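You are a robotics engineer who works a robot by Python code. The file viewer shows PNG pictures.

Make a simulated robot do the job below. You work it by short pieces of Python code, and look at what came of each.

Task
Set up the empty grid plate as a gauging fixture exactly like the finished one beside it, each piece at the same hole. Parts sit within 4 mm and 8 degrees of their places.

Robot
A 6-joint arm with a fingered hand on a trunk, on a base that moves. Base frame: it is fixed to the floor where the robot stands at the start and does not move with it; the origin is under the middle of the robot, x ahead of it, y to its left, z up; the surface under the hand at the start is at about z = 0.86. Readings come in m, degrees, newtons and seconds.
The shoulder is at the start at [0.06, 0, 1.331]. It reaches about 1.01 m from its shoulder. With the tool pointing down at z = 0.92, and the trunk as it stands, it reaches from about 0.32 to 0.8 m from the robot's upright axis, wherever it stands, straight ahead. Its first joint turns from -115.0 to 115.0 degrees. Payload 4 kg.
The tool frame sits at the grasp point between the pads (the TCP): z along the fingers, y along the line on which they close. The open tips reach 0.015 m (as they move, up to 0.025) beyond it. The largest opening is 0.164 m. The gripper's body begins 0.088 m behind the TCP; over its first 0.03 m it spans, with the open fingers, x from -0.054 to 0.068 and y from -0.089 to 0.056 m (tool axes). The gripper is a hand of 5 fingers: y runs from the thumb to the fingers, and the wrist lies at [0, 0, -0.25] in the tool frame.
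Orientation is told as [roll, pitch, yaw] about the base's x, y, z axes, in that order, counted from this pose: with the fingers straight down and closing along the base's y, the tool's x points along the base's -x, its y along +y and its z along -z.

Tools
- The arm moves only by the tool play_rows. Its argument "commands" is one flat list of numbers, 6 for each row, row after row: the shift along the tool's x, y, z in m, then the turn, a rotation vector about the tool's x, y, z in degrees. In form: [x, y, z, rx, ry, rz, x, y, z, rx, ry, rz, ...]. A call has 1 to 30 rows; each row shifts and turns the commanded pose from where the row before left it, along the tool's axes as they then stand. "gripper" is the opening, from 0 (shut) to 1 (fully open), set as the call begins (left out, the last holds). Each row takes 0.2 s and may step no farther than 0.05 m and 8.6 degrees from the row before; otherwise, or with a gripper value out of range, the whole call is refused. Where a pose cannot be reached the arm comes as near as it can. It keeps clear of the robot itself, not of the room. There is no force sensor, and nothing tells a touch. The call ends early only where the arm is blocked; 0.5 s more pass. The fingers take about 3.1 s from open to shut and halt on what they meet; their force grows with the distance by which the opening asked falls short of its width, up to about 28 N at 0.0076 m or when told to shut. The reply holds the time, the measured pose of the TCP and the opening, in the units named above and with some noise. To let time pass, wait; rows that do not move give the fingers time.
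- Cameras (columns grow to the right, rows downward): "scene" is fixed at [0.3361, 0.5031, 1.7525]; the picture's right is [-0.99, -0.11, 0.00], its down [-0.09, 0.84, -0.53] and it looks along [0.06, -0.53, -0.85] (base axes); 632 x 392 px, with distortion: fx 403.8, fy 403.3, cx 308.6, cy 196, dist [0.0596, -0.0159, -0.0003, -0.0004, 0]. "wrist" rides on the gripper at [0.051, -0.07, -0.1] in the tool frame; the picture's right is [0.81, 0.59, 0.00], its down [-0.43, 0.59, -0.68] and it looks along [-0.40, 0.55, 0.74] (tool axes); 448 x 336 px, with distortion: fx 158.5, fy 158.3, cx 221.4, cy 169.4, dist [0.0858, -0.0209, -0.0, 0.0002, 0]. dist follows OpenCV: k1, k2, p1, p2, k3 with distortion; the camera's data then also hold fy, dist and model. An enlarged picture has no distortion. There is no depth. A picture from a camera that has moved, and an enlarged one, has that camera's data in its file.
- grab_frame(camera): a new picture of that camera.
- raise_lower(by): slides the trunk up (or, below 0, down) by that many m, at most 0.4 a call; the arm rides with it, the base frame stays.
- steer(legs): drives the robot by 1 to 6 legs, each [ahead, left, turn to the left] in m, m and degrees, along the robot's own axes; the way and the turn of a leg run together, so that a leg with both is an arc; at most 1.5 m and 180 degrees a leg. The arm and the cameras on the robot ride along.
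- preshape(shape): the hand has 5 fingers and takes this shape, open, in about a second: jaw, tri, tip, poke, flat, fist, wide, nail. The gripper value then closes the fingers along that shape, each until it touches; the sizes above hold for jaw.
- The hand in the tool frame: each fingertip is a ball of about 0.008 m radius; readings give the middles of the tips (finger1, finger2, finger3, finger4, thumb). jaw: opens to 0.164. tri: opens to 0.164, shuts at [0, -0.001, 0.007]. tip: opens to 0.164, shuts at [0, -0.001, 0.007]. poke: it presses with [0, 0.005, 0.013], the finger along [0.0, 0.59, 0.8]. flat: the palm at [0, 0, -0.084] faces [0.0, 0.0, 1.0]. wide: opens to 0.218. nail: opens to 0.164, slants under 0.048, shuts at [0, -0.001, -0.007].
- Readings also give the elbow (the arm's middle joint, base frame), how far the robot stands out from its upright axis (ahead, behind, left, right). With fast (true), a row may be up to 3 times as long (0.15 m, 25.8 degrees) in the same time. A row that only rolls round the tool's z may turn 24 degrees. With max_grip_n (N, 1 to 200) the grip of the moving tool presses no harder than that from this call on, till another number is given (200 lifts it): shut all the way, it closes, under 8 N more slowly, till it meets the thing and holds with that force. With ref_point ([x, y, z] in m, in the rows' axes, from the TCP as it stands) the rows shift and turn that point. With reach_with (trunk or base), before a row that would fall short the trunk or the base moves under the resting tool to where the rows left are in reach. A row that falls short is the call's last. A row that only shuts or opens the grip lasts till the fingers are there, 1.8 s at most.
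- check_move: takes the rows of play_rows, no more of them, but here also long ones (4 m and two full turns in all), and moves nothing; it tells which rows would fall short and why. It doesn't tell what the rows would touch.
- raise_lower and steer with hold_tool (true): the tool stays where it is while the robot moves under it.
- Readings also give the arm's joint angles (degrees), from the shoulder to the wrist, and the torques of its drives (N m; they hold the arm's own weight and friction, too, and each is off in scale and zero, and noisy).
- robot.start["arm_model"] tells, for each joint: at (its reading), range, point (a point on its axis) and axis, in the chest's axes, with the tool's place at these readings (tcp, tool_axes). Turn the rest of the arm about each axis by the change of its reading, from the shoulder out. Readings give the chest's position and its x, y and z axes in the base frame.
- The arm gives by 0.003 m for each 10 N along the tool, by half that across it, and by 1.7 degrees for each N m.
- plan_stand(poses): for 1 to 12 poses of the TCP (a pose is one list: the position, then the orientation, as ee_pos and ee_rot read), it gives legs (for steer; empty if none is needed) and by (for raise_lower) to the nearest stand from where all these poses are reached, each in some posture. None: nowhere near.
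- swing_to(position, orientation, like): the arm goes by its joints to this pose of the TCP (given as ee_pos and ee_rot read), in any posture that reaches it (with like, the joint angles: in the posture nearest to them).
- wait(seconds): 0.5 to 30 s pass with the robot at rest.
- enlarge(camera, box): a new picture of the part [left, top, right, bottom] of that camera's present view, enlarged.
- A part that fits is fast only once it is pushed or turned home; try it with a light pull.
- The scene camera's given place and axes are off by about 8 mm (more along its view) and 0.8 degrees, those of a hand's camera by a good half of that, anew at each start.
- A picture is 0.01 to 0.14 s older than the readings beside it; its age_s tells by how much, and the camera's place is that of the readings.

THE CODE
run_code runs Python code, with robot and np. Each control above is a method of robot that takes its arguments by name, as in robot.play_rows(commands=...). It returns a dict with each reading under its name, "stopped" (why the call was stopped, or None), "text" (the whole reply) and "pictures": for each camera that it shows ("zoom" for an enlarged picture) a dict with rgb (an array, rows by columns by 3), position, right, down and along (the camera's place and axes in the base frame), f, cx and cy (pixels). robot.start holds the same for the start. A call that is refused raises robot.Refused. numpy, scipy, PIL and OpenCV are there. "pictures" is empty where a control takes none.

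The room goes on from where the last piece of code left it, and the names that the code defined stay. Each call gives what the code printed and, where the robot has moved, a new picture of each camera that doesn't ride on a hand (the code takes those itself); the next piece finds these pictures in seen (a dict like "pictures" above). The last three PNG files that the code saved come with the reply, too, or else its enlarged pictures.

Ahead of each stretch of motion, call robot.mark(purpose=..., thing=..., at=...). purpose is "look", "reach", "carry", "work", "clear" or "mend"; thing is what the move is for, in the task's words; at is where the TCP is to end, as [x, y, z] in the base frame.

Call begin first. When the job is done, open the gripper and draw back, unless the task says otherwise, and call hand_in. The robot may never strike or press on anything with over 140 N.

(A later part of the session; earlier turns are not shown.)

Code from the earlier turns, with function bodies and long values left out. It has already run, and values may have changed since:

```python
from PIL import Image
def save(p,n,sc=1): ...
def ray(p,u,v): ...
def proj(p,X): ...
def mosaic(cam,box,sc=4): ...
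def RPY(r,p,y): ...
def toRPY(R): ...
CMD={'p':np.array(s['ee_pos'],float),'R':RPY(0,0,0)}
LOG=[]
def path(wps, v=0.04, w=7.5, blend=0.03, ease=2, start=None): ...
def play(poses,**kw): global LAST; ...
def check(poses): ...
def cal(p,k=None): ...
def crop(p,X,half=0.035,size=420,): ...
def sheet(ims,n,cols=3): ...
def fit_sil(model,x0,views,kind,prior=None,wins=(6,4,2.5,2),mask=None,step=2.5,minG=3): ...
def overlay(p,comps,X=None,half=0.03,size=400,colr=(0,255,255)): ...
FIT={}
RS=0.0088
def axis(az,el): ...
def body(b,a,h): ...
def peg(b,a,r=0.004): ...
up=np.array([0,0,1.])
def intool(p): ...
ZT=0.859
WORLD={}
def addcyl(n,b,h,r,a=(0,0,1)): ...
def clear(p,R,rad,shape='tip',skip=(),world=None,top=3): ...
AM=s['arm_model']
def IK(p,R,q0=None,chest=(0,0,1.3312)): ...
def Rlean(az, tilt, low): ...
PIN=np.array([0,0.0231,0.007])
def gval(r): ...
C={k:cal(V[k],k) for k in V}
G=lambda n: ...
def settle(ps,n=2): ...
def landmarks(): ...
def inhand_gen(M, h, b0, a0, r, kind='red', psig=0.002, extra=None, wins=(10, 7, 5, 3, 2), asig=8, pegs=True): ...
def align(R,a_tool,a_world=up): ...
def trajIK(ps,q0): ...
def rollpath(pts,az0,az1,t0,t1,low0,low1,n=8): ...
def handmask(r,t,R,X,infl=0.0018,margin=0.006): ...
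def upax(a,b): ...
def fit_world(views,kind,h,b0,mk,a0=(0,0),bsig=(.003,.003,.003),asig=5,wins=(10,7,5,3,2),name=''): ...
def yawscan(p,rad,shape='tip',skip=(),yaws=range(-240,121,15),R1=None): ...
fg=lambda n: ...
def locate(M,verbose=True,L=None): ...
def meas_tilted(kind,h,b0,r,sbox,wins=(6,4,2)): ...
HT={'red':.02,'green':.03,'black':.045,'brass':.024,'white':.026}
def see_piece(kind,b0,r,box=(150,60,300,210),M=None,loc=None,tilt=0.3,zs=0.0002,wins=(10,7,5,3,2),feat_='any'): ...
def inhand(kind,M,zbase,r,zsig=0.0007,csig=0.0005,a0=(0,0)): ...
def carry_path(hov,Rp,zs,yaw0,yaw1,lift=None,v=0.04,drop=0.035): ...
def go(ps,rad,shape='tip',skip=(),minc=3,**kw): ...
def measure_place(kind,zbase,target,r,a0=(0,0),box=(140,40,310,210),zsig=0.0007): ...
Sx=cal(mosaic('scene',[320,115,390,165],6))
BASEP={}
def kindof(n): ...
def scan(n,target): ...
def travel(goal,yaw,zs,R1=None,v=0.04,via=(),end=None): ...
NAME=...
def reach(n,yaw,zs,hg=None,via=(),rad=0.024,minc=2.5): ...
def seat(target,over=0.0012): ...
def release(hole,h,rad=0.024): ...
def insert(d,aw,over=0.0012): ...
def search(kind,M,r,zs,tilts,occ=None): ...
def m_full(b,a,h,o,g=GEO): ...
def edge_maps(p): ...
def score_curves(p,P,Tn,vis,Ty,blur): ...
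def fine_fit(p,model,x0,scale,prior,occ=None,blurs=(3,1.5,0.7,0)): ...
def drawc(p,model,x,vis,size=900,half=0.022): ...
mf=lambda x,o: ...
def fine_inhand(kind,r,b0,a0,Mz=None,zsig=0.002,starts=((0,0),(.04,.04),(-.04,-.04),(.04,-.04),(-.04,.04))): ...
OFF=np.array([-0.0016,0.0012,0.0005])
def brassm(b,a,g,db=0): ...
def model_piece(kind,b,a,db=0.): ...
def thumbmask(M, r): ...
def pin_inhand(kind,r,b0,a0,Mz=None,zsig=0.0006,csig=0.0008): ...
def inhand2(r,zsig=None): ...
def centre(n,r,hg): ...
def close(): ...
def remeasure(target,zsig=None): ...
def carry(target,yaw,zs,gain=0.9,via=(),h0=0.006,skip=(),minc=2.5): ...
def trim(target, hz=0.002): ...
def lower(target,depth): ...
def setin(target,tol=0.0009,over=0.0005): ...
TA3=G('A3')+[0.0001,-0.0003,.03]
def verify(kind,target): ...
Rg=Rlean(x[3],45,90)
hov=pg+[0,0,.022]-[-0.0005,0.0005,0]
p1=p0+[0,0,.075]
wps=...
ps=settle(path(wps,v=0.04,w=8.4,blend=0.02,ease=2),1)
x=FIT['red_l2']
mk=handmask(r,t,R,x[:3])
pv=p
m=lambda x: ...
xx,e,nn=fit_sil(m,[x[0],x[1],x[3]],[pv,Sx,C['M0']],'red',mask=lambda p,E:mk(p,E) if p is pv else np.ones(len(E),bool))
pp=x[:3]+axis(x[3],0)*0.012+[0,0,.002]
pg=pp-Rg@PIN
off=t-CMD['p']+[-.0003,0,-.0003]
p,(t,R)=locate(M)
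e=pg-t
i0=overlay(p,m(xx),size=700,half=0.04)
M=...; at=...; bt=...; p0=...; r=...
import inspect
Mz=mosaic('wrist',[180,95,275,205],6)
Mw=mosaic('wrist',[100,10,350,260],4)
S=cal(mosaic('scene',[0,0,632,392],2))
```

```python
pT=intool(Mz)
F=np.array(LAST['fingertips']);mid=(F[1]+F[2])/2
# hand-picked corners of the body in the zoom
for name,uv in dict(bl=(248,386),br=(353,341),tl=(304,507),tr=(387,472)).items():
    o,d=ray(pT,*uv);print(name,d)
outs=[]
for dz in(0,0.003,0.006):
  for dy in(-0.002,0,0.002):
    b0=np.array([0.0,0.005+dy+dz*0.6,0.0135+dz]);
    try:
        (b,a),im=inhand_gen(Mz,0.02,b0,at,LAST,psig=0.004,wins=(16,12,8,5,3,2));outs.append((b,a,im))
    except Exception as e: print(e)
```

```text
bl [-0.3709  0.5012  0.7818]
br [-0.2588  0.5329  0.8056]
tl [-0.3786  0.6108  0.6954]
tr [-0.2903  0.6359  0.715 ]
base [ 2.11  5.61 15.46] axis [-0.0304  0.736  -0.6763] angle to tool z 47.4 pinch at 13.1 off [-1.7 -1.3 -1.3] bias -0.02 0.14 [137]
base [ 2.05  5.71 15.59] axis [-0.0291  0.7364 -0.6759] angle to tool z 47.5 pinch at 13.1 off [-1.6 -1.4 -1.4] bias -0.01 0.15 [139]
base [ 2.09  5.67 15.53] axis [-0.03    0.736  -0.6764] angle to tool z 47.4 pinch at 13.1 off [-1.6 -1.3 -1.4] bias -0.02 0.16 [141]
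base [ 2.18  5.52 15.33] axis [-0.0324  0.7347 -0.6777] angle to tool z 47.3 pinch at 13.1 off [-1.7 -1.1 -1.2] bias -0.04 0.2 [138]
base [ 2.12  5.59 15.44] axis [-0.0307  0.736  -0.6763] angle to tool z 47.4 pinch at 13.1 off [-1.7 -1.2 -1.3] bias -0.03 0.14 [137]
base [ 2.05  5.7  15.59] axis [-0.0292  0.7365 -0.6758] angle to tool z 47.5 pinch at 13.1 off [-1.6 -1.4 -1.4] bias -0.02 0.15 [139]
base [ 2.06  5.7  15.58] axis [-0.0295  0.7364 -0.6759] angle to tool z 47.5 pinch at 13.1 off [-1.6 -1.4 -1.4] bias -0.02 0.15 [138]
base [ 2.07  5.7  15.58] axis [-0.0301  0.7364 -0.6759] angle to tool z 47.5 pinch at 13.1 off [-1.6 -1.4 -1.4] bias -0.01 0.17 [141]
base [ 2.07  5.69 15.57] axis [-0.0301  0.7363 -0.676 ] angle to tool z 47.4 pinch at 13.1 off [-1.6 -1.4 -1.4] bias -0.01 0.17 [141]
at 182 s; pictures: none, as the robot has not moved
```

```python
bt,at,im=outs[-1]
p,(t,R)=locate(Mw)
Sz=cal(mosaic('scene',[305,100,410,165],6))
bw=t+R@bt;aw=R@at;print(bw,aw)
sheet([im,overlay(Sz,[body(bw,aw,.02),peg(bw,aw)],size=700,half=0.035),crop(Sz,bw,0.035,700)['rgb']],'a.png',3)
# history of the first red's pinch
for i,(r,cp,cR) in enumerate(LOG):
    f=np.array(r['fingertips'])
    if abs(toRPY(cR)[0])>20 or abs(toRPY(cR)[1])>20: print(i,r.get('clock'),cp.round(4),np.round(toRPY(cR),0),(f[[1,2,4]]*1000).round(1).tolist(),r['joint angles'])
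```

```text
holes ['r10', 'r11', 'r12', 'r13', 'r14', 'r20', 'r21', 'r22'] rms 0.13 e [ 0.7  -1.2  -0.67] [-0.03  0.06 -0.03] | TCP-cmd [0.1  1.33 1.46] [-0.23  0.04 -0.05]
[ 0.2972 -0.2396  0.904 ] [-0.0874 -0.9954 -0.0387]
14 33.4 [ 0.442  -0.2458  0.9161] [ -45.    0. -180.] [[19.0, 25.9, 6.4], [-18.6, 26.2, 5.9], [0.0, -32.4, 7.1]] [47.9, 67.5, 0.0, 84.0, 30.5, 68.2, 20.1]
15 34.8 [ 0.4418 -0.2444  0.8917] [ -45.    0. -180.] [[18.5, 25.3, 6.0], [-18.6, 26.2, 5.9], [0.0, -32.4, 7.1]] [47.9, 70.7, 0.0, 82.1, 30.9, 67.1, 19.3]
16 35.8 [ 0.4425 -0.2454  0.8913] [ -45.    0. -180.] [[15.5, 18.3, 6.4], [-14.4, 17.6, 4.9], [0.0, -18.9, 4.3]] [47.8, 71.0, 0.0, 81.8, 30.9, 67.1, 19.4]
17 37.8 [ 0.4425 -0.2454  0.9213] [ -45.    0. -180.] [[15.5, 15.8, 4.9], [-14.7, 15.9, 4.5], [0.2, -16.9, 3.1]] [47.8, 66.7, 0.0, 84.7, 30.6, 68.2, 20.2]
18 49.2 [0.4352 0.2481 0.9394] [48. -2. 50.] [[15.5, 15.8, 4.9], [-14.7, 15.9, 4.5], [0.2, -16.9, 3.1]] [-13.8, 61.6, 0.0, 95.0, 43.4, 63.4, -161.4]
19 54.2 [0.4378 0.2441 0.9337] [48. -2. 50.] [[15.5, 15.8, 4.9], [-14.7, 15.9, 4.5], [0.2, -16.9, 3.1]] [-13.3, 62.6, 0.0, 94.1, 43.0, 63.6, -161.6]
20 56.6 [0.4376 0.2446 0.9189] [48. -2. 50.] [[15.5, 15.8, 4.9], [-14.7, 15.9, 4.5], [0.2, -16.9, 3.1]] [-13.2, 64.8, 0.0, 92.6, 43.2, 63.1, -162.2]
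21 59.2 [0.4381 0.2442 0.9182] [48. -2. 50.] [[20.1, 29.0, 7.0], [-21.5, 28.3, 6.6], [-0.5, -34.5, 6.8]] [-13.2, 64.9, 0.0, 92.6, 43.2, 63.0, -162.2]
22 60.5 [0.4488 0.2307 0.9731] [48. -2. 50.] [[20.1, 29.0, 7.0], [-21.5, 28.3, 6.6], [-0.5, -34.5, 6.8]] [-11.3, 57.5, 0.0, 96.0, 40.5, 66.4, -159.9]
23 67.0 [0.3185 0.072  0.9128] [-35.   0. 165.] [[18.7, 26.7, 7.0], [-18.8, 26.8, 5.8], [0.3, -33.3, 7.2]] [17.0, 51.7, 0.0, 144.1, 109.8, 37.6, -26.6]
24 68.2 [0.3187 0.072  0.889 ] [-35.   0. 165.] [[18.7, 26.7, 7.0], [-18.8, 26.8, 5.8], [0.3, -33.3, 7.2]] [17.1, 56.8, 0.0, 141.2, 112.4, 38.4, -30.0]
25 71.1 [0.3187 0.072  0.889 ] [-35.   0. 165.] [[15.4, 19.1, 8.1], [-14.4, 19.7, 7.9], [0.1, -20.9, 6.5]] [17.0, 56.8, 0.0, 141.2, 112.4, 38.3, -30.0]
26 72.8 [0.3387 0.074  0.924 ] [-35.   0. 165.] [[13.6, 17.1, 7.2], [-14.2, 16.4, 7.2], [0.1, -20.9, 6.5]] [15.3, 48.7, 0.0, 142.8, 105.9, 36.6, -19.7]
27 80.9 [0.4391 0.2423 0.958 ] [54. -0. 48.] [[12.8, 17.5, 6.7], [-13.4, 16.7, 6.6], [0.1, -20.9, 6.5]] [-11.6, 62.8, 0.0, 92.2, 43.5, 70.6, -159.0]
28 83.0 [0.438  0.2439 0.9395] [54. -0. 48.] [[12.8, 17.5, 6.7], [-13.4, 16.7, 6.6], [0.1, -20.9, 6.5]] [-11.7, 65.2, 0.0, 90.9, 43.9, 69.7, -159.8]
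29 84.7 [0.4387 0.2439 0.9395] [54. -0. 48.] [[14.0, 32.4, 6.7], [-13.9, 31.6, 5.2], [-0.3, -34.5, 6.0]] [-11.8, 65.2, 0.0, 90.9, 43.9, 69.6, -159.7]
30 86.7 [0.4387 0.2439 0.9575] [54. -0. 48.] [[10.1, 14.6, 6.0], [-13.3, 18.9, 5.9], [-0.1, -18.5, 5.7]] [-11.6, 62.9, 0.0, 92.4, 44.0, 70.4, -159.5]
31 93.6 [0.3366 0.3301 0.9263] [ -34.    0. -124.] [[20.4, 27.3, 5.9], [-20.1, 26.1, 6.2], [-0.4, -32.5, 5.4]] [-32.9, 53.2, 0.0, 109.7, 48.7, 43.1, 23.4]
32 95.3 [0.3378 0.329  0.9033] [ -34.    0. -124.] [[20.4, 27.3, 5.9], [-19.2, 26.3, 6.2], [-0.4, -32.5, 5.4]] [-32.7, 56.7, 0.0, 107.8, 50.0, 42.1, 21.4]
33 101.3 [0.3384 0.329  0.9013] [ -34.    0. -124.] [[14.8, 16.0, 5.1], [-15.0, 16.7, 4.8], [-0.8, -19.7, 4.2]] [-32.4, 57.1, 0.0, 107.3, 49.7, 42.2, 21.4]
34 103.2 [0.3384 0.329  0.9463] [ -34.    0. -124.] [[14.8, 16.0, 5.1], [-15.0, 16.7, 4.8], [-0.8, -19.7, 4.2]] [-32.6, 50.2, 0.0, 111.0, 47.3, 44.2, 25.0]
35 113.2 [0.4318 0.2458 0.9688] [63. -4. 35.] [[14.8, 16.0, 5.1], [-15.1, 15.8, 4.2], [-0.8, -19.7, 4.2]] [-6.9, 63.3, 0.0, 98.6, 57.2, 72.4, -167.5]
36 118.7 [0.4314 0.2475 0.9561] [63. -4. 35.] [[14.8, 16.0, 5.1], [-15.1, 15.8, 4.2], [-0.5, -18.4, 2.8]] [-7.0, 65.0, 0.0, 97.6, 57.5, 71.8, -168.1]
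37 121.2 [0.4319 0.248  0.943 ] [63. -4. 35.] [[14.8, 16.0, 5.1], [-15.1, 15.8, 4.2], [0.2, -13.5, 0.4]] [-7.0, 66.9, 0.0, 96.0, 57.6, 71.7, -168.4]
38 123.4 [0.4323 0.2475 0.9416] [63. -4. 35.] [[18.7, 25.0, 6.6], [-18.0, 24.7, 6.5], [-0.2, -38.6, 8.8]] [-6.9, 67.3, 0.0, 95.8, 57.6, 71.6, -168.5]
63 178.1 [ 0.2952 -0.2463  0.9131] [-45.   0. 177.] [[18.9, 26.5, 7.5], [-19.3, 26.3, 6.4], [-0.3, -32.1, 5.5]] [61.9, 60.5, 0.0, 103.4, 25.4, 58.9, 9.7]
64 179.9 [ 0.2949 -0.2486  0.8899] [-45.   0. 177.] [[18.7, 24.9, 5.2], [-18.6, 25.0, 6.0], [-0.3, -32.1, 5.5]] [62.1, 64.2, 0.0, 100.6, 25.4, 58.1, 9.2]
65 181.2 [ 0.2946 -0.2477  0.8877] [-45.   0. 177.] [[13.2, 15.2, 5.8], [-13.1, 12.8, 4.8], [0.4, -15.8, 2.5]] [62.1, 64.5, 0.0, 100.6, 25.5, 58.0, 9.1]
66 182.5 [ 0.2946 -0.2477  0.9177] [-45.   0. 177.] [[13.2, 15.2, 5.8], [-13.1, 12.8, 4.8], [0.4, -15.8, 2.5]] [62.1, 60.0, 0.0, 103.6, 25.1, 59.3, 9.8]
at 182 s; pictures: none, as the robot has not moved
```

View a.png

```text
The path a.png is not an absolute path, it should start with `/`. Maybe you meant /a.png?
```

```python
sheet([im,overlay(Sz,[body(bw,aw,.02),peg(bw,aw)],size=700,half=0.035),crop(Sz,bw,0.035,700)['rgb']],'d.png',3)
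```

```text
at 182 s; pictures: none, as the robot has not moved
```

```python
Image.fromarray(im).save('e.png')
sheet([overlay(Sz,[body(bw,aw,.02),peg(bw,aw)],size=600,half=0.035),crop(Sz,bw,0.035,600)['rgb']],'f.png',2)
```

```text
at 182 s; pictures: e.png, f.png
```

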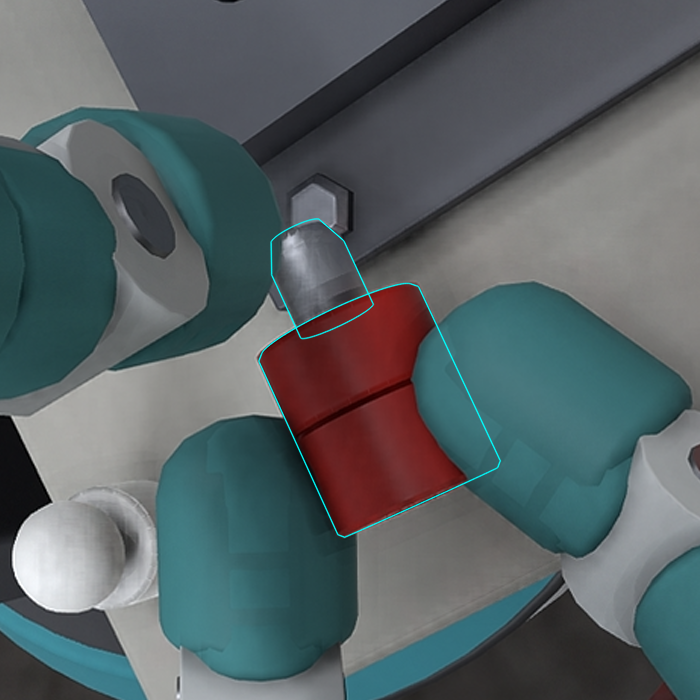

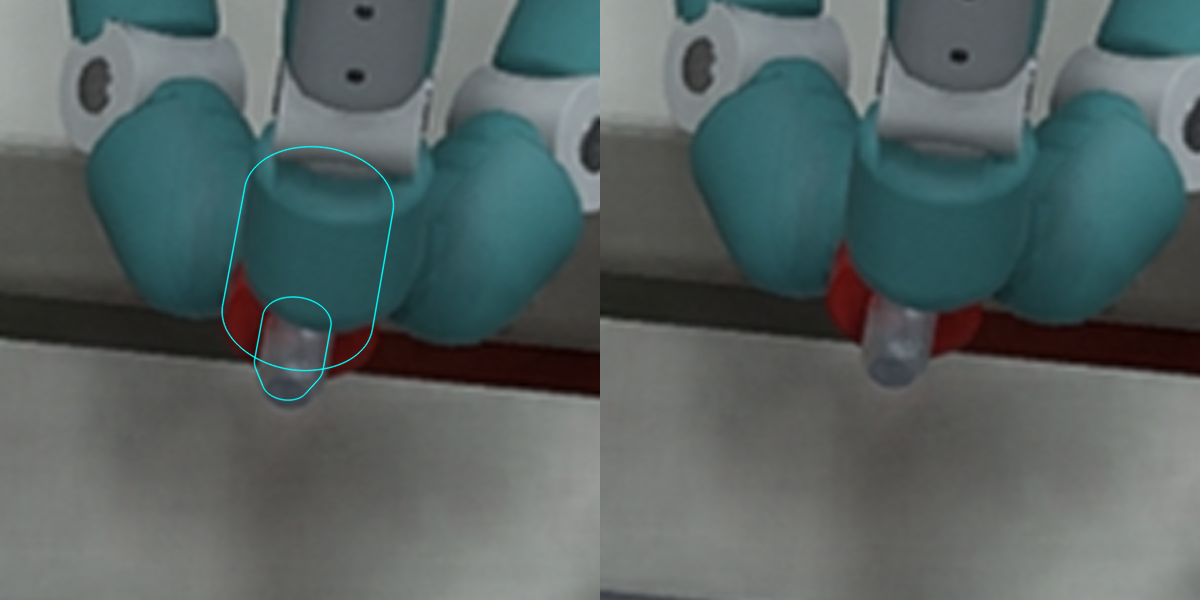

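```python
bt=np.array([0.0017,0.0063,0.0164]);at=at/np.linalg.norm(at)
sock=G('E4')+[0,0,.045];tip=bt-at*.01
for az in(-35,-45,-55,-65,-75):
    Rp=align(Rlean(np.radians(az),47.5,-90),at);hov=sock+[0,0,.008]-Rp@tip
    seatp=sock-Rp@bt
    q,mg,e=IK(seatp,Rp,[-5,60,0,95,40,60,-165])
    print(az,toRPY(Rp).round(1),hov.round(4),q,mg,e,clear(seatp,Rp,[.016,.019,.019,.016,.016],'tip',top=4),clear(seatp,Rp,.036,'tip',top=2))
print(AM['range'])
```

```text
-35 [47.4 -1.7 55. ] [0.4357 0.1426 0.9448] [  -3.5   63.7    0.    93.6   31.3   66.1 -166.5] 5.5 0.0 [(4.5, 'E4', 'f2'), (5.4, 'white2', 'f1'), (23.2, 'brass4', 'f4'), (26.3, 'plate', 'th')] [(5.4, 'white2', 'f1'), (14.0, 'plate', 'th')]
-45 [47.4 -1.7 45. ] [0.4341 0.1402 0.9448] [  -0.7   61.9    0.    98.5   37.8   62.  -166.2] 5.8 0.0 [(4.5, 'E4', 'f2'), (17.9, 'brass4', 'f4'), (18.9, 'white2', 'f1'), (25.8, 'plate', 'th')] [(12.8, 'plate', 'th'), (17.8, 'E4', 'f2')]
-55 [47.4 -1.7 35. ] [0.4321 0.1382 0.9448] [   1.9   60.2    0.   103.7   45.2   57.9 -166.9] 5.1 0.0 [(4.5, 'E4', 'f2'), (17.6, 'brass4', 'f4'), (23.0, 'plate', 'f1'), (26.2, 'pflange', 'f1')] [(12.1, 'plate', 'th'), (17.6, 'brass4', 'f4')]
-65 [47.4 -1.7 25. ] [0.4297 0.1365 0.9448] [   4.2   58.6    0.   109.2   53.8   54.  -168.9] 3.1 0.0 [(4.5, 'E4', 'f2'), (18.0, 'plate', 'f1'), (22.6, 'brass4', 'f4'), (26.2, 'pflange', 'f1')] [(11.0, 'plate', 'th'), (17.8, 'E4', 'f2')]
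-75 [47.4 -1.7 15. ] [0.4272 0.1353 0.9448] [   6.2   57.2    0.   114.7   63.9   50.7 -172.4] -0.4 0.0 [(4.5, 'E4', 'f2'), (16.2, 'plate', 'f1'), (26.2, 'pflange', 'f1'), (30.0, 'white2', 'cam')] [(10.1, 'plate', 'th'), (17.8, 'E4', 'f2')]
[[-112.0, 112.0], [-18.0, 155.0], [0.0, 0.0], [2.0, 147.0], [-164.0, 164.0], [-81.0, 81.0], [-172.0, 172.0]]
at 182 s; pictures: none, as the robot has not moved
```

```python
az=-48
Rp=align(Rlean(np.radians(az),47.5,-90),at);hov=sock+[0,0,.009]-Rp@tip-OFF
p0=CMD['p'].copy()
pts=[p0+[0.005,0.02,0.055],[0.35,-0.13,1.01],[0.42,0.07,1.01],hov+[0,-0.005,0.035]]
wps=[(p0+[0.001,0.004,0.035],CMD['R'])]+rollpath(pts,-93,az,45,47.5,90,270,n=8)
wps[-1]=(wps[-1][0],Rp);wps+=[(hov,Rp)]
ps=settle(path(wps,v=0.035,w=7.0,blend=0.015,ease=3),1)
J=trajIK(ps,LAST['joint angles']);print(len(ps));print(J[::3]);print(J[-1])
for i,(p_,R_) in enumerate(ps):
    if i%3==0 or i>len(ps)-6: print(i,p_.round(3),clear(p_+OFF,R_,[.016,.019,.019,.016,.016],'tip',top=2),(p_+R_@tip).round(3))
check(ps)
```

```text
37
[[  61.9   59.4    0.   103.4   25.    60.2   10.2   20.8]
 [  58.7   52.8    0.   109.    25.7   61.3    2.4   19.7]
 [  52.3   48.1    0.   113.7   27.2   61.2  -14.4   19.8]
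 [  46.5   45.9    0.   115.5   28.2   61.5  -31.3   19.5]
 [  40.6   45.1    0.   116.6   29.6   61.4  -48.5   19.6]
 [  34.5   44.8    0.   117.1   31.2   61.3  -65.7   19.7]
 [  28.2   45.     0.   116.8   32.7   61.2  -82.6   19.8]
 [  21.9   45.4    0.   115.7   34.1   61.5  -99.2   19.5]
 [  15.7   46.3    0.   113.7   35.3   62.4 -115.6   18.6]
 [   9.9   48.3    0.   110.7   36.2   63.3 -132.1   17.7]
 [   4.7   51.     0.   107.3   37.2   63.7 -149.3   17.3]
 [   0.7   55.2    0.   103.4   38.5   63.1 -164.4    7.6]
 [   0.3   58.8    0.   101.4   39.4   61.8 -165.4    6.6]]
[   0.3   58.8    0.   101.4   39.4   61.8 -165.4    6.6]
0 [ 0.295 -0.247  0.926] [(22.6, 'white1', 'f3'), (43.2, 'red_s1', 'f2')] [ 0.298 -0.23   0.911]
3 [ 0.305 -0.222  0.966] [(54.8, 'white1', 'f3'), (61.0, 'red_s1', 'f2')] [ 0.308 -0.204  0.951]
6 [ 0.325 -0.179  0.991] [(87.0, 'red_s1', 'f3'), (88.3, 'white1', 'f4')] [ 0.325 -0.161  0.976]
9 [ 0.342 -0.146  1.004] [(78.2, 'white1', 'f4'), (91.2, 'rack', 'f4')] [ 0.34  -0.128  0.989]
12 [ 0.356 -0.111  1.009] [(75.1, 'rack', 'f4'), (77.3, 'white1', 'f4')] [ 0.352 -0.093  0.994]
15 [ 0.369 -0.075  1.01 ] [(61.1, 'rack', 'f4'), (72.1, 'rflange', 'f4')] [ 0.363 -0.058  0.996]
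18 [ 0.382 -0.038  1.01 ] [(51.7, 'rack', 'f4'), (62.7, 'rflange', 'f4')] [ 0.374 -0.022  0.995]
21 [ 0.395 -0.001  1.01 ] [(50.1, 'rack', 'f4'), (57.8, 'cradle1', 'f4')] [0.386 0.014 0.995]
24 [0.408 0.035 1.01 ] [(31.1, 'green1', 'f4'), (42.1, 'red_s2', 'f4')] [0.397 0.05  0.995]
27 [0.419 0.071 1.004] [(56.5, 'red_s2', 'f4'), (79.0, 'table', 'f4')] [0.408 0.084 0.989]
30 [0.429 0.106 0.993] [(62.4, 'E4', 'th'), (64.6, 'brass4', 'f4')] [0.417 0.118 0.977]
32 [0.434 0.128 0.983] [(42.6, 'E4', 'th'), (59.2, 'brass4', 'f4')] [0.422 0.139 0.966]
33 [0.435 0.135 0.97 ] [(29.3, 'E4', 'th'), (51.3, 'brass4', 'f4')] [0.423 0.146 0.954]
34 [0.435 0.137 0.954] [(14.3, 'E4', 'th'), (36.8, 'brass4', 'f4')] [0.423 0.148 0.937]
35 [0.435 0.138 0.945] [(7.7, 'E4', 'th'), (29.9, 'brass4', 'f4')] [0.423 0.15  0.929]
36 [0.435 0.138 0.945] [(7.7, 'E4', 'th'), (29.9, 'brass4', 'f4')] [0.423 0.15  0.929]
every row is in reach
fingertips at the last pose, as now bent (base frame): [[0.379, 0.068, 0.918], [0.414, 0.141, 0.952], [0.435, 0.156, 0.952], [0.523, 0.189, 0.924], [0.44, 0.133, 0.932]]
at 182 s; pictures: scene
```

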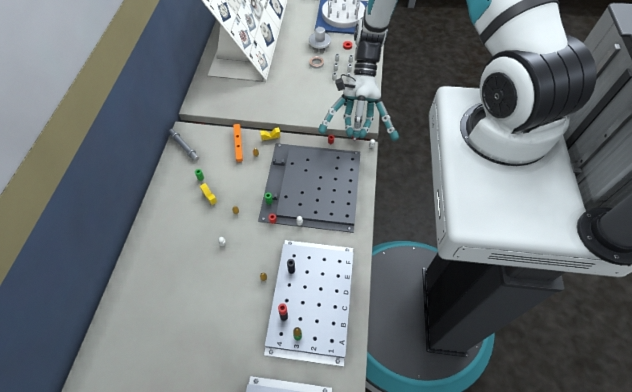

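```python
ps=settle(path(wps,v=0.04,w=8.45,blend=0.015,ease=3),0);print(len(ps))
robot.mark(purpose='carry',thing=NAME['red'],at=[float(v) for v in sock-Rp@bt])
r=go(ps,[.016,.019,.019,.016,.016],'tip',minc=3);print(r['fingertips'])
Mz=mosaic('wrist',[180,95,275,205],6)
(bt2,at2),im0=inhand_gen(Mz,0.02,bt,at,r,psig=0.004,wins=(16,12,8,5,3,2))
b0=CMD['p']+OFF+CMD['R']@bt2
b,a,im,(p,S,t,R)=meas_tilted('red',0.02,b0,r,[255,235,325,295],wins=(10,6,4,2))
print('tip-sock',((b-a*.01-sock)*1000).round(2),'in tool',(R.T@(b-t)*1000).round(2),(R.T@a).round(3))
Image.fromarray(im0).save('a.png');sheet(im,'b.png',2);sheet([overlay(q,[body(G('E4'),up,.045)],X=sock,size=500,half=0.035) for q in(p,S)],'c.png',2)
```

```text
31
rows 31 min clearance (7.7, 'E4', 'th', 30) joint margin 6.6
t 189.6 pos [0.4342, 0.1381, 0.9561] rot [47.1, -1.5, 42.2] err mm [-0.9  1.1  1.2] gap 0.0274 stopped None j [0.3, 56.4, 0.0, 103.5, 39.0, 61.6, -165.1]
t 190.2 pos [0.4338, 0.14, 0.9448] rot [47.1, -1.6, 42.2] err mm [-1.3  1.6 -0.5] gap 0.0274 stopped None j [0.1, 58.1, 0.0, 102.5, 39.3, 61.1, -165.6]
[[0.0893, -0.0289, 0.005], [0.0142, 0.0136, 0.0051], [-0.0125, 0.0127, 0.0049], [-0.0979, -0.0333, -0.0008], [0.0004, -0.0158, 0.0025]]
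base [ 3.73  2.92 12.06] axis [-0.0315  0.7399 -0.6719] angle to tool z 47.8 pinch at 12.4 off [-2.5  1.1  1.3] bias -0.36 0.26 [136]
holes ['D2', 'E1', 'E2', 'E3', 'F1', 'F2', 'F3', 'F4'] rms 0.09 e [ 2.18 -1.09 -0.55] [ 0.02 -0.01 -0.04] | TCP-cmd [-1.2  -0.15 -0.87] [-0.36 -0.02  0.23]
red base [422.19 148.97 937.87] tilt [-1.33  0.28] bias 0.06 0.23 [63, 40]
tip-sock [ 0.95 -1.8   7.59] in tool [ 1.64  6.01 16.04] [-0.012  0.746 -0.666]
at 190 s; pictures: scene, a.png, b.png, c.png
```

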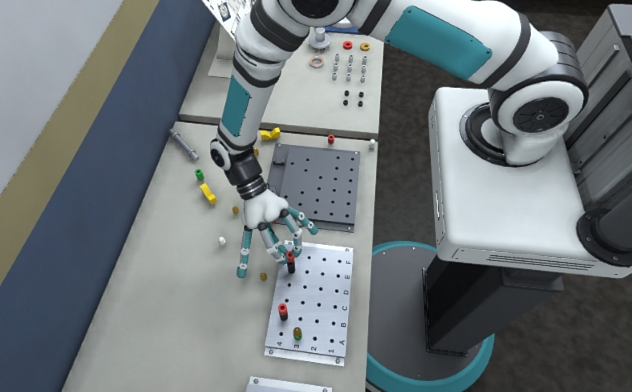

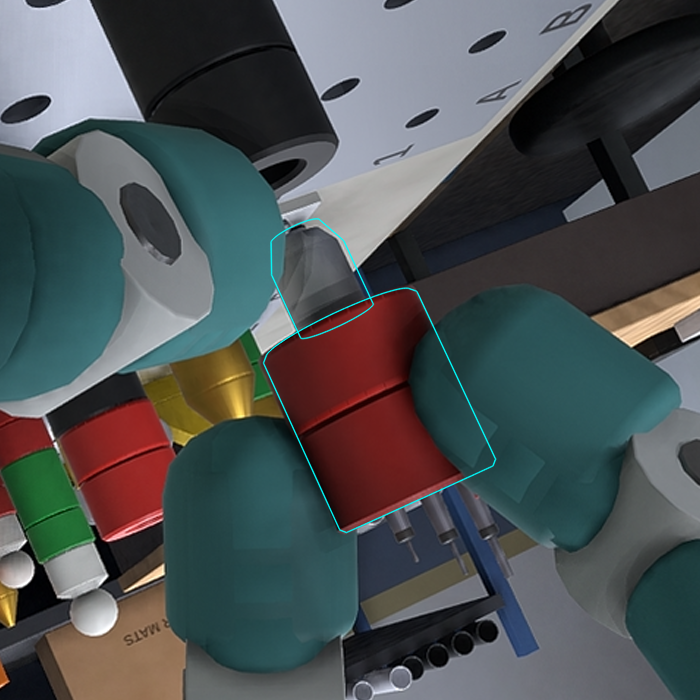

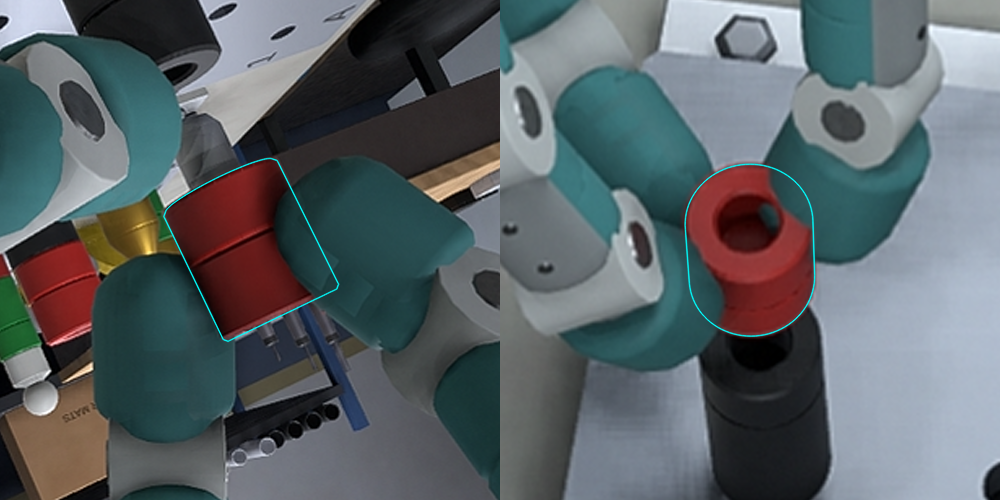

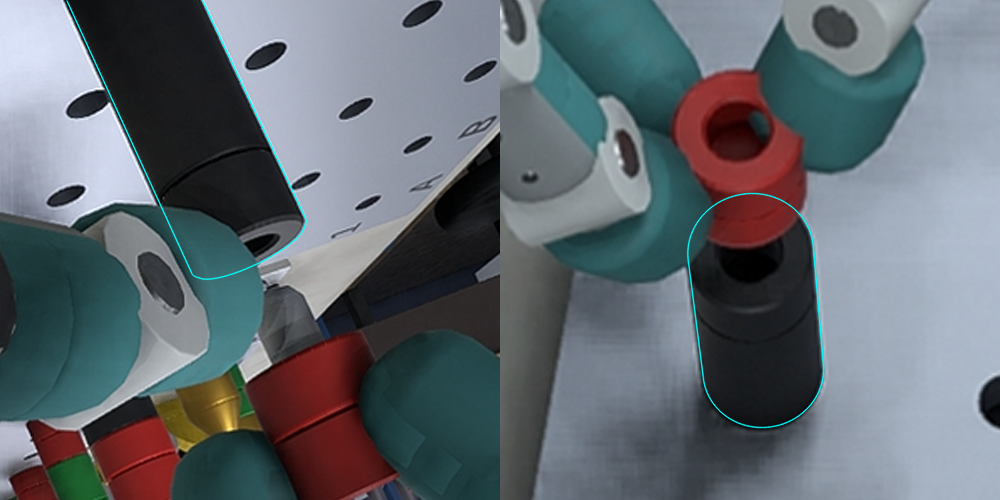

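```python
bt=R.T@(b-t);at=R.T@a
d=b-a*.01-sock
p1=CMD['p']-d*[1,1,0]-[0,0,d[2]-0.002]
r=play([((p1+CMD['p'])/2*[0,0,1]+p1*[1,1,0],CMD['R']),(p1,CMD['R']),(p1,CMD['R'])]);print(r['fingertips'])
b,a,im,(p,S,t,R)=meas_tilted('red',0.02,sock+[0,0,.012],r,[255,235,325,295],wins=(10,6,4,2))
print('tip-sock',((b-a*.01-sock)*1000).round(2),'in tool',(R.T@(b-t)*1000).round(2),(R.T@a).round(3))
sheet([overlay(q,[body(G('E4'),up,.045),body(b,a,.02),peg(b,a)],X=sock+[0,0,.01],size=600,half=0.03) for q in(p,S)],'c.png',2)
```

```text
t 190.9 pos [0.4328, 0.1387, 0.9413] rot [47.1, -1.6, 42.2] err mm [-1.4 -1.5  1.6] gap 0.0274 stopped None j [0.0, 58.7, 0.0, 102.2, 39.5, 60.9, -165.7]
[[0.0893, -0.0289, 0.005], [0.0142, 0.0136, 0.0051], [-0.0125, 0.0127, 0.0049], [-0.0979, -0.0333, -0.0008], [0.0004, -0.0158, 0.0025]]
holes ['D2', 'E1', 'E2', 'E3', 'F2', 'F3', 'F4'] rms 0.06 e [ 0.93 -1.23 -1.25] [ 0.11  0.13 -0.08] | TCP-cmd [-0.76 -0.87  0.31] [-0.32 -0.03  0.21]
red base [421.6  150.15 933.42] tilt [-0.62  0.57] bias 0.06 0.28 [64, 40]
tip-sock [ 0.23 -0.67  3.15] in tool [ 1.65  6.07 16.15] [-0.026  0.743 -0.669]
at 191 s; pictures: scene, c.png
```

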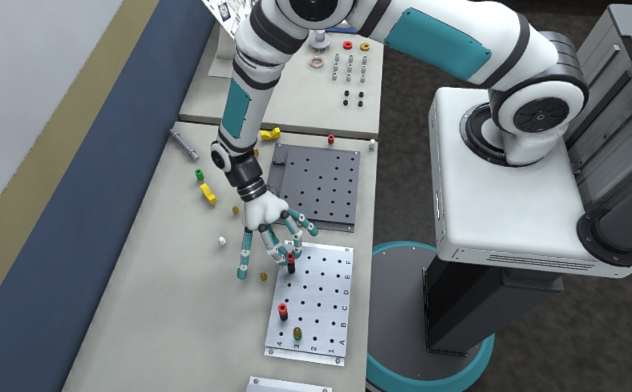

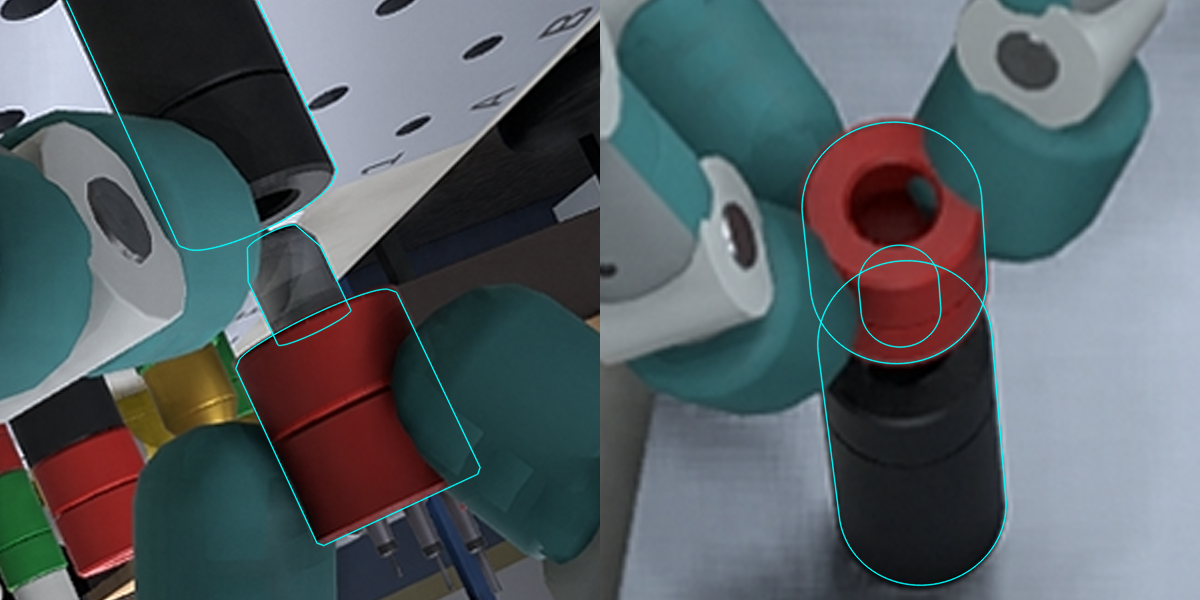

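```python
d=b-a*.01-sock
robot.mark(purpose='work',thing=NAME['red'],at=[float(v) for v in CMD['p']-[0,0,d[2]+.01]])
p1=CMD['p']-d*[1,1,0]*1.1
r=play([(p1-[0,0,z],CMD['R']) for z in(0.0008,0.003,0.0055,0.008,0.008)]);print(r['fingertips'],r['joint torques'])
b,a,im,(p,S,t,R)=meas_tilted('red',0.02,sock+[0,0,.005],r,[255,235,325,295],wins=(10,6,4,2))
d=b-a*.01-sock
print('tip-sock',(d*1000).round(2),'in tool',(R.T@(b-t)*1000).round(2),(R.T@a).round(3))
if d[2]<-0.003:
    H=d[2]+.01+.0006;p1=CMD['p'].copy()
    r=play([(p1-[0,0,z],CMD['R']) for z in(H/2,H,H)]);print(r['fingertips'],r['joint torques'])
    b,a,im,(p,S,t,R)=meas_tilted('red',0.02,sock,r,[255,235,325,295],wins=(10,6,4,2))
    print('tip-sock',((b-a*.01-sock)*1000).round(2),'in tool',(R.T@(b-t)*1000).round(2),(R.T@a).round(3))
sheet([overlay(q,[body(G('E4'),up,.045),body(b,a,.02)],X=sock+[0,0,.005],size=600,half=0.03) for q in(p,S)],'c.png',2)
```

```text
t 192.2 pos [0.4326, 0.1413, 0.9333] rot [47.1, -1.5, 42.2] err mm [-1.3  0.4  1.6] gap 0.0274 stopped None j [-0.2, 59.8, 0.0, 101.6, 39.8, 60.5, -166.0]
[[0.0893, -0.0289, 0.005], [0.0142, 0.0136, 0.0051], [-0.0125, 0.0127, 0.0049], [-0.0979, -0.0333, -0.0008], [0.0004, -0.0158, 0.0025]] [-0.24, -22.59, 0.63, -4.73, 0.14, 1.1, 0.05]
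holes ['D3', 'E2', 'E3', 'F2', 'F3', 'F4'] rms 0.08 e [ 1.58 -0.72 -0.3 ] [ 0.1   0.05 -0.01] | TCP-cmd [-0.52 -0.08  0.86] [-0.3  -0.09  0.2 ]
red base [421.55 151.75 925.98] tilt [-0.58  0.59] bias 0.03 0.24 [63, 38]
tip-sock [ 0.18  0.92 -4.29] in tool [ 1.63  6.13 16.2 ] [-0.027  0.743 -0.669]
t 193.0 pos [0.4316, 0.141, 0.9263] rot [47.2, -1.5, 42.1] err mm [-2.3  0.1  0.9] gap 0.0274 stopped None j [-0.2, 60.8, 0.0, 100.9, 40.0, 60.3, -166.3]
[[0.0893, -0.0289, 0.005], [0.0142, 0.0136, 0.0051], [-0.0125, 0.0127, 0.0049], [-0.0979, -0.0333, -0.0008], [0.0004, -0.0158, 0.0025]] [-1.42, -21.31, 0.63, -4.79, 0.17, 0.7, 0.02]
holes ['D1', 'E1', 'E2', 'E3', 'F2', 'F3', 'F4'] rms 0.06 e [ 1.31 -2.2  -1.25] [ 0.01  0.12 -0.08] | TCP-cmd [-0.65 -0.06  0.61] [-0.29 -0.01  0.22]
red base [421.25 151.5  920.23] tilt [0.12 0.52] bias 0.05 0.25 [65, 40]
tip-sock [ -0.25   0.69 -10.04] in tool [ 1.91  6.65 15.6 ] [-0.034  0.737 -0.675]
at 193 s; pictures: scene, c.png
```

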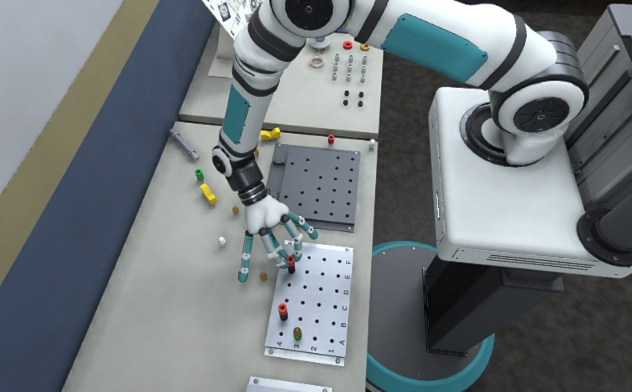

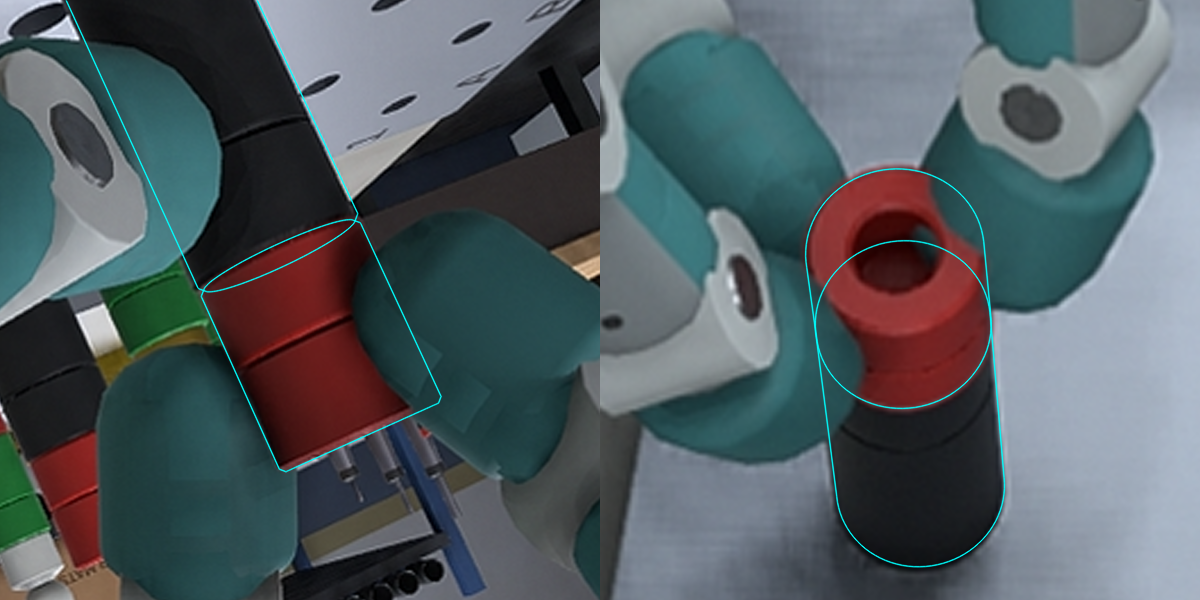

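```python
robot.mark(purpose='clear',thing=NAME['red'],at=[float(v) for v in CMD['p']+[0.01,-0.012,.06]])
p1=CMD['p']-CMD['R'][:,1]*0.0012
r=play([(p1,CMD['R'])]*3,gripper=gval(0.0305));print(r['fingertips'])
b,a,im,(p,S,t,R)=meas_tilted('red',0.02,sock,r,[255,235,325,295],wins=(10,6,4,2))
print('base-sock',((b-sock)*1000).round(2))
sheet([overlay(q,[body(G('E4'),up,.045),body(sock,up,.02)],X=sock+[0,0,.005],size=600,half=0.03) for q in(p,S)],'c.png',2)
```

```text
t 194.0 pos [0.432, 0.1407, 0.925] rot [47.0, -1.6, 42.2] err mm [-2.5  0.4  0.5] gap 0.0451 stopped None j [-0.1, 60.9, 0.0, 100.9, 39.9, 60.1, -166.3]
[[0.1131, -0.0377, -0.0111], [0.0174, 0.0251, 0.0056], [-0.0177, 0.0254, 0.0075], [-0.1115, -0.0372, -0.01], [-0.0006, -0.0299, 0.0074]]
holes ['D3', 'E2', 'E3', 'F1', 'F2', 'F3', 'F4'] rms 0.06 e [ 0.89 -1.16 -1.21] [ 0.01  0.1  -0.11] | TCP-cmd [-1.16  0.27  0.62] [-0.36 -0.07  0.19]
red base [421.86 150.86 920.24] tilt [0.37 0.33] bias 0.06 0.21 [137, 67]
base-sock [ 0.38  0.14 -0.04]
at 194 s; pictures: scene, c.png
```

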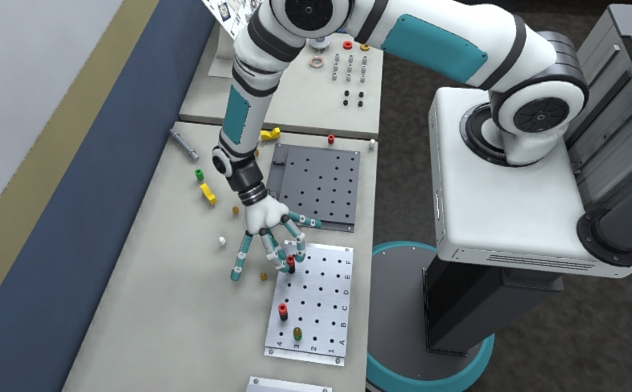

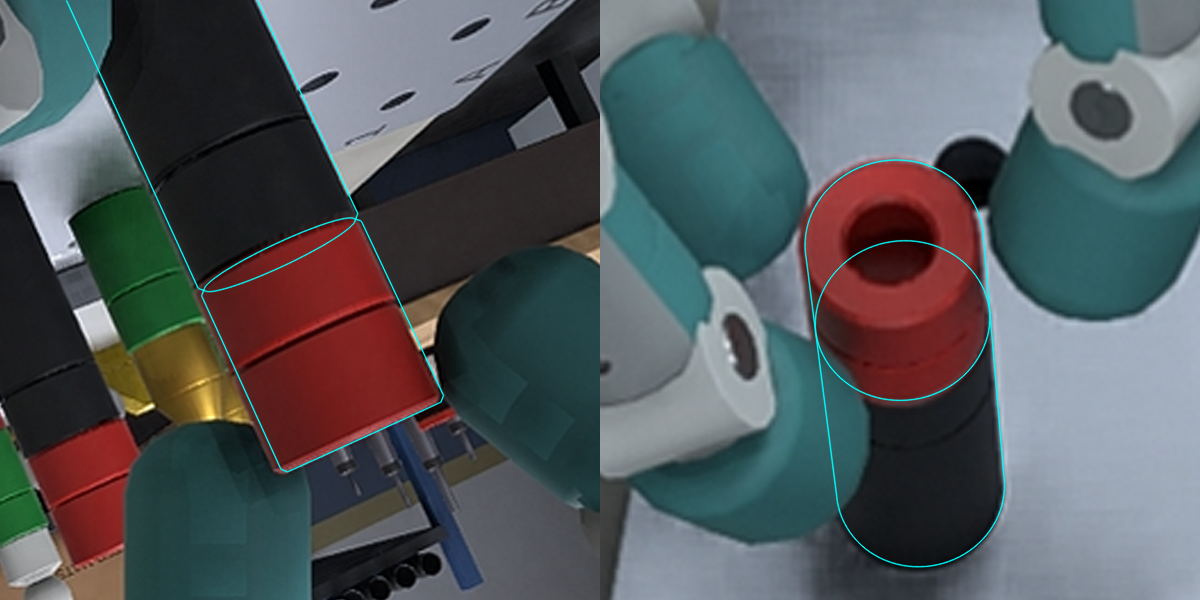

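```python
addcyl('E4',G('E4'),.065,RS)
T={'E2':G('E2')+[0,0,.015],'VD':(G('D1')+G('D2'))/2+[0,0,.022],'VA':(G('A1')+G('A2'))/2+[0,0,.022],'F1':G('F1')+[0,0,.027],'F1b':G('F1')+[0,0,.045],'F3':G('F3')+[0,0,.02],'F3c':G('F3')+[0,0,.065],'C3':G('C3')+[0,0,.02],'sh':(G('A1')+G('D2'))/2+[0,0,.025],'D4':G('D4')+[0,0,.09],
 'w2':BASEP['white2']+[0,0,.014],'r1':BASEP['red_s1']+[0,0,.02],'g3':BASEP['green3']+[0,0,.027],'v2':np.array([.66,-.03,.89]),'bar':np.array([.622,-.211,.882]),'shaft':np.array([.765,-.18,.878])}
print('            ',' '.join(f'{k:>7}' for k in T))
for dx,dz in[(0,0),(0,-.05),(0,-.1),(0,-.15),(0,.1),(0,.2),(0,.3),(0,.38),(-.04,-.1),(-.06,-.1),(-.08,0),(-.08,-.05),(-.08,-.1),(-.1,-.05),(-.1,-.1),(-.12,-.1)]:
    o=[]
    for k,p_ in T.items():
        wp=p_-[dx,0,0];j1=-np.degrees(np.arctan2(wp[1],wp[0]-.06))
        q,mg,e=IK(p_,RPY(0,0,-90),[j1,25,0,120,0,35,-j1],chest=(dx,0,1.3312+dz));o.append(f'{q[5]:3.0f}/{q[3]:3.0f}' if e<1e-3 else '   --  ')
    print(f'{dx:5.2f} {dz:5.2f} ',' '.join(o))
print({k:v for k,v in LAST.items() if k not in('pictures','text')})
```

```text
E2      VD      VA      F1     F1b      F3     F3c      C3      sh      D4      w2      r1      g3      v2     bar   shaft
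 0.00  0.00    1/132   2/132  11/121  -5/141  -2/142   3/130   8/134  10/122   6/127  18/124   4/127   9/122  42/ 68  35/ 80  35/ 79  63/ 24
 0.00 -0.05    6/136   8/136  16/124   2/145   5/146   9/134  15/136  15/125  12/131  24/126  10/131  13/126  45/ 72  38/ 83  38/ 83  62/ 36
 0.00 -0.10   13/139  14/139  21/126  10/148  13/148  15/136  22/138  20/128  18/133  31/127  16/134  19/128  48/ 75  42/ 86  41/ 86  63/ 41
 0.00 -0.15   21/141  22/140  28/128  20/149  23/149  23/138  30/138  27/129  25/134  38/127  23/135  26/130  52/ 76  46/ 87  45/ 87  65/ 44
 0.00  0.10   -7/122  -6/122   4/111 -13/130 -12/132  -4/120  -1/125   3/112  -1/118   9/117  -2/117   2/112  40/ 56  32/ 69  32/ 68    --  
 0.00  0.20   -9/108  -9/108   2/ 98 -16/116 -16/118  -7/106  -6/113   0/ 99  -4/104   4/107  -5/103  -0/ 99  45/ 31  33/ 51  34/ 49    --  
 0.00  0.30   -8/ 90  -8/ 91   3/ 80 -15/ 98 -16/102  -6/ 89  -7/ 97   2/ 81  -3/ 87   2/ 92  -3/ 85   1/ 80    --      --      --      --  
 0.00  0.38   -4/ 72  -4/ 73   8/ 60 -11/ 82 -12/ 86  -1/ 71  -4/ 82   6/ 61   1/ 68   4/ 77   2/ 66   6/ 61    --      --      --      --  
-0.04 -0.10   16/133  18/133  24/121  14/142  17/142  19/130  25/131  24/122  21/128  33/121  20/127  22/123  54/ 62  47/ 75  46/ 76    --  
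-0.06 -0.10   18/130  19/130  26/119  15/139  18/139  21/127  27/128  25/119  23/125  35/117  22/123  24/120  58/ 55  50/ 69  49/ 70    --  
-0.08  0.00   10/121  10/121  18/110   5/130   7/131  13/118  17/121  18/110  14/117  26/111  14/114  17/111  60/ 34  49/ 55  48/ 56    --  
-0.08 -0.05   14/124  15/125  22/114  11/133  13/134  17/121  22/123  22/113  19/120  31/113  19/117  21/114  60/ 41  51/ 60  49/ 61    --  
-0.08 -0.10   20/127  21/127  27/116  17/135  20/136  23/123  28/124  27/115  24/122  36/114  24/120  26/117  62/ 46  53/ 63  52/ 64    --  
-0.10 -0.05   17/121  17/122  24/111  13/130  15/131  20/118  24/120  24/110  21/117  33/109  21/114  23/111  68/ 26  55/ 52  53/ 53    --  
-0.10 -0.10   22/124  23/124  29/113  19/132  21/133  25/120  30/121  29/112  26/119  38/110  26/116  27/114  68/ 33  57/ 55  55/ 57    --  
-0.12 -0.10   24/120  24/121  30/110  21/129  23/130  27/116  32/117  31/108  27/116  40/106  28/112  29/110    --    61/ 46  59/ 49    --  
{'stopped': None, 'clock': 194.0, 'ee_pos': [0.432, 0.1407, 0.925], 'ee_rot': [47.0, -1.6, 42.2], 'finger_gap': 0.0451, 'shape': 'tip', 'fingertips': [[0.1131, -0.0377, -0.0111], [0.0174, 0.0251, 0.0056], [-0.0177, 0.0254, 0.0075], [-0.1115, -0.0372, -0.01], [-0.0006, -0.0299, 0.0074]], 'joint angles': [-0.1, 60.9, 0.0, 100.9, 39.9, 60.1, -166.3], 'joint torques': [-0.62, -22.67, 0.44, -4.44, 0.17, 1.06, 0.02], 'elbow': [0.3888, 0.0023, 1.4685], "joints allow a turn about the tool's z of": [340.0, 0.0], 'trunk travel left (down, up)': [-0.859, 0.131], 'robot x, y, heading': [0.0019, -0.0019, -0.2], 'stands out': [0.619, 0.308, 0.308, 0.308], 'chest position': [0.0041, 0.0015, 1.3312], 'chest axes': [[1.0, 0.0, -0.0019], [0.0, 1.0, -0.0009], [0.0019, 0.0009, 1.0]]}
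at 194 s; pictures: none, as the robot has not moved
```

```python
print(WORLD['wall'],WORLD['shaft'],WORLD['table'],sep='\n')
T={'F1':G('F1')+[0,0,.027],'F1h':G('F1')+[0,0,.105],'E2':G('E2')+[0,0,.015],'sh0':np.array([.773,-.19,.876]),'sh20':np.array([.758,-.1765,.876]),'sh20h':np.array([.758,-.1765,.93]),'w1':BASEP['white1']+[0,0,.014],'w1h':BASEP['white1']+[0,0,.1]}
print('            ',' '.join(f'{k:>7}' for k in T))
for dx in(-.015,-.025,-.035,-.045):
  for dz in(-.08,-.1,-.12,-.14):
    o=[]
    for k,p_ in T.items():
        wp=p_-[dx,0,0];j1=-np.degrees(np.arctan2(wp[1],wp[0]-.06))
        q,mg,e=IK(p_,RPY(0,0,-90),[j1,25,0,120,0,35,-j1],chest=(dx,0,1.3312+dz));o.append(f'{q[5]:3.0f}/{q[3]:3.0f}' if e<1e-3 else '   --  ')
    print(f'{dx:6.3f} {dz:5.2f}',' '.join(o))
ds=np.array([np.cos(np.radians(137.75)),np.sin(np.radians(137.75)),0])
for off in(0,.01,.02,.028):
    for yaw in(137.75-180,137.75,137.75-360):
        p_=np.array([.773,-.19,.878])+ds*off
        print(off,yaw,clear(p_,RPY(0,0,yaw),.024,'tip',skip=['shaft','table'],top=2),IK(p_,RPY(0,0,yaw))[0][6])
```

```text
('box', array([ 1.0373, -0.0226,  1.    ]), np.float64(-0.02177520263502854), array([0.2, 2. , 1. ]))
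('cyl', array([ 0.8207, -0.2332,  0.8712]), array([-0.7403,  0.6723,  0.    ]), 0.132, 0.012)
('box', array([0.535, 0.   , 0.839]), np.float64(-0.02177520263502854), array([0.301, 1.   , 0.02 ]))
                  F1     F1h      E2     sh0    sh20   sh20h      w1     w1h
-0.015 -0.08   8/144  22/147  12/136    --    64/ 34  66/ 40   8/140  22/143
-0.015 -0.10  12/145  26/147  14/137  75/ 15  65/ 37  67/ 40  11/141  25/143
-0.015 -0.12  15/146  30/147  17/138  73/ 22  65/ 38  68/ 41  14/142  29/143
-0.015 -0.14  19/147  34/147  20/138  74/ 25  66/ 40  70/ 42  17/142  32/143
-0.025 -0.08   9/143  23/146  12/135    --    69/ 25  69/ 32   9/138  22/142
-0.025 -0.10  12/144  26/146  15/136    --    68/ 29  70/ 34  12/140  25/142
-0.025 -0.12  16/145  30/146  18/136    --    69/ 31  71/ 35  14/140  29/142
-0.025 -0.14  19/145  34/145  21/137    --    70/ 33  73/ 35  18/141  33/142
-0.035 -0.08  10/142  23/144  14/133    --      --    75/ 21   9/138  22/141
-0.035 -0.10  13/142  27/144  16/134    --      --    75/ 24  12/138  26/141
-0.035 -0.12  16/143  30/144  19/135    --    75/ 18  76/ 26  15/139  29/141
-0.035 -0.14  20/144  34/144  22/135    --    75/ 22  77/ 26  18/140  33/141
-0.045 -0.08  11/140  24/142  14/132    --      --      --    10/136  23/140
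-0.045 -0.10  14/141  27/142  17/132    --      --      --    13/137  26/140
-0.045 -0.12  17/142  31/142  20/133    --      --      --    16/138  30/140
-0.045 -0.14  21/142  34/142  22/134    --      --      --    19/139  33/140
0 -42.25 [(-7.8, 'wall', 'f4'), (44.5, 'bar', 'f1')] -62.7
0 137.75 [(-55.0, 'wall', 'f1'), (1.2, 'green3', 'f4')] 117.3
0 -222.25 [(-55.0, 'wall', 'f1'), (1.2, 'green3', 'f4')] 117.3
0.01 -42.25 [(-0.2, 'wall', 'f4'), (39.1, 'bar', 'f1')] -62.3
0.01 137.75 [(-47.4, 'wall', 'f1'), (-6.3, 'green3', 'f4')] 117.7
0.01 -222.25 [(-47.4, 'wall', 'f1'), (-6.3, 'green3', 'f4')] 117.7
0.02 -42.25 [(7.3, 'wall', 'f4'), (34.3, 'bar', 'f1')] -62.0
0.02 137.75 [(-39.9, 'wall', 'f1'), (-9.8, 'green3', 'f4')] 118.0
0.02 -222.25 [(-39.9, 'wall', 'f1'), (-9.8, 'green3', 'f4')] 118.0
0.028 -42.25 [(13.4, 'wall', 'f4'), (31.9, 'bar', 'f1')] -61.7
0.028 137.75 [(-33.9, 'wall', 'f1'), (-12.8, 'green3', 'f4')] 118.3
0.028 -222.25 [(-33.9, 'wall', 'f1'), (-12.8, 'green3', 'f4')] 118.3
at 194 s; pictures: none, as the robot has not moved
```

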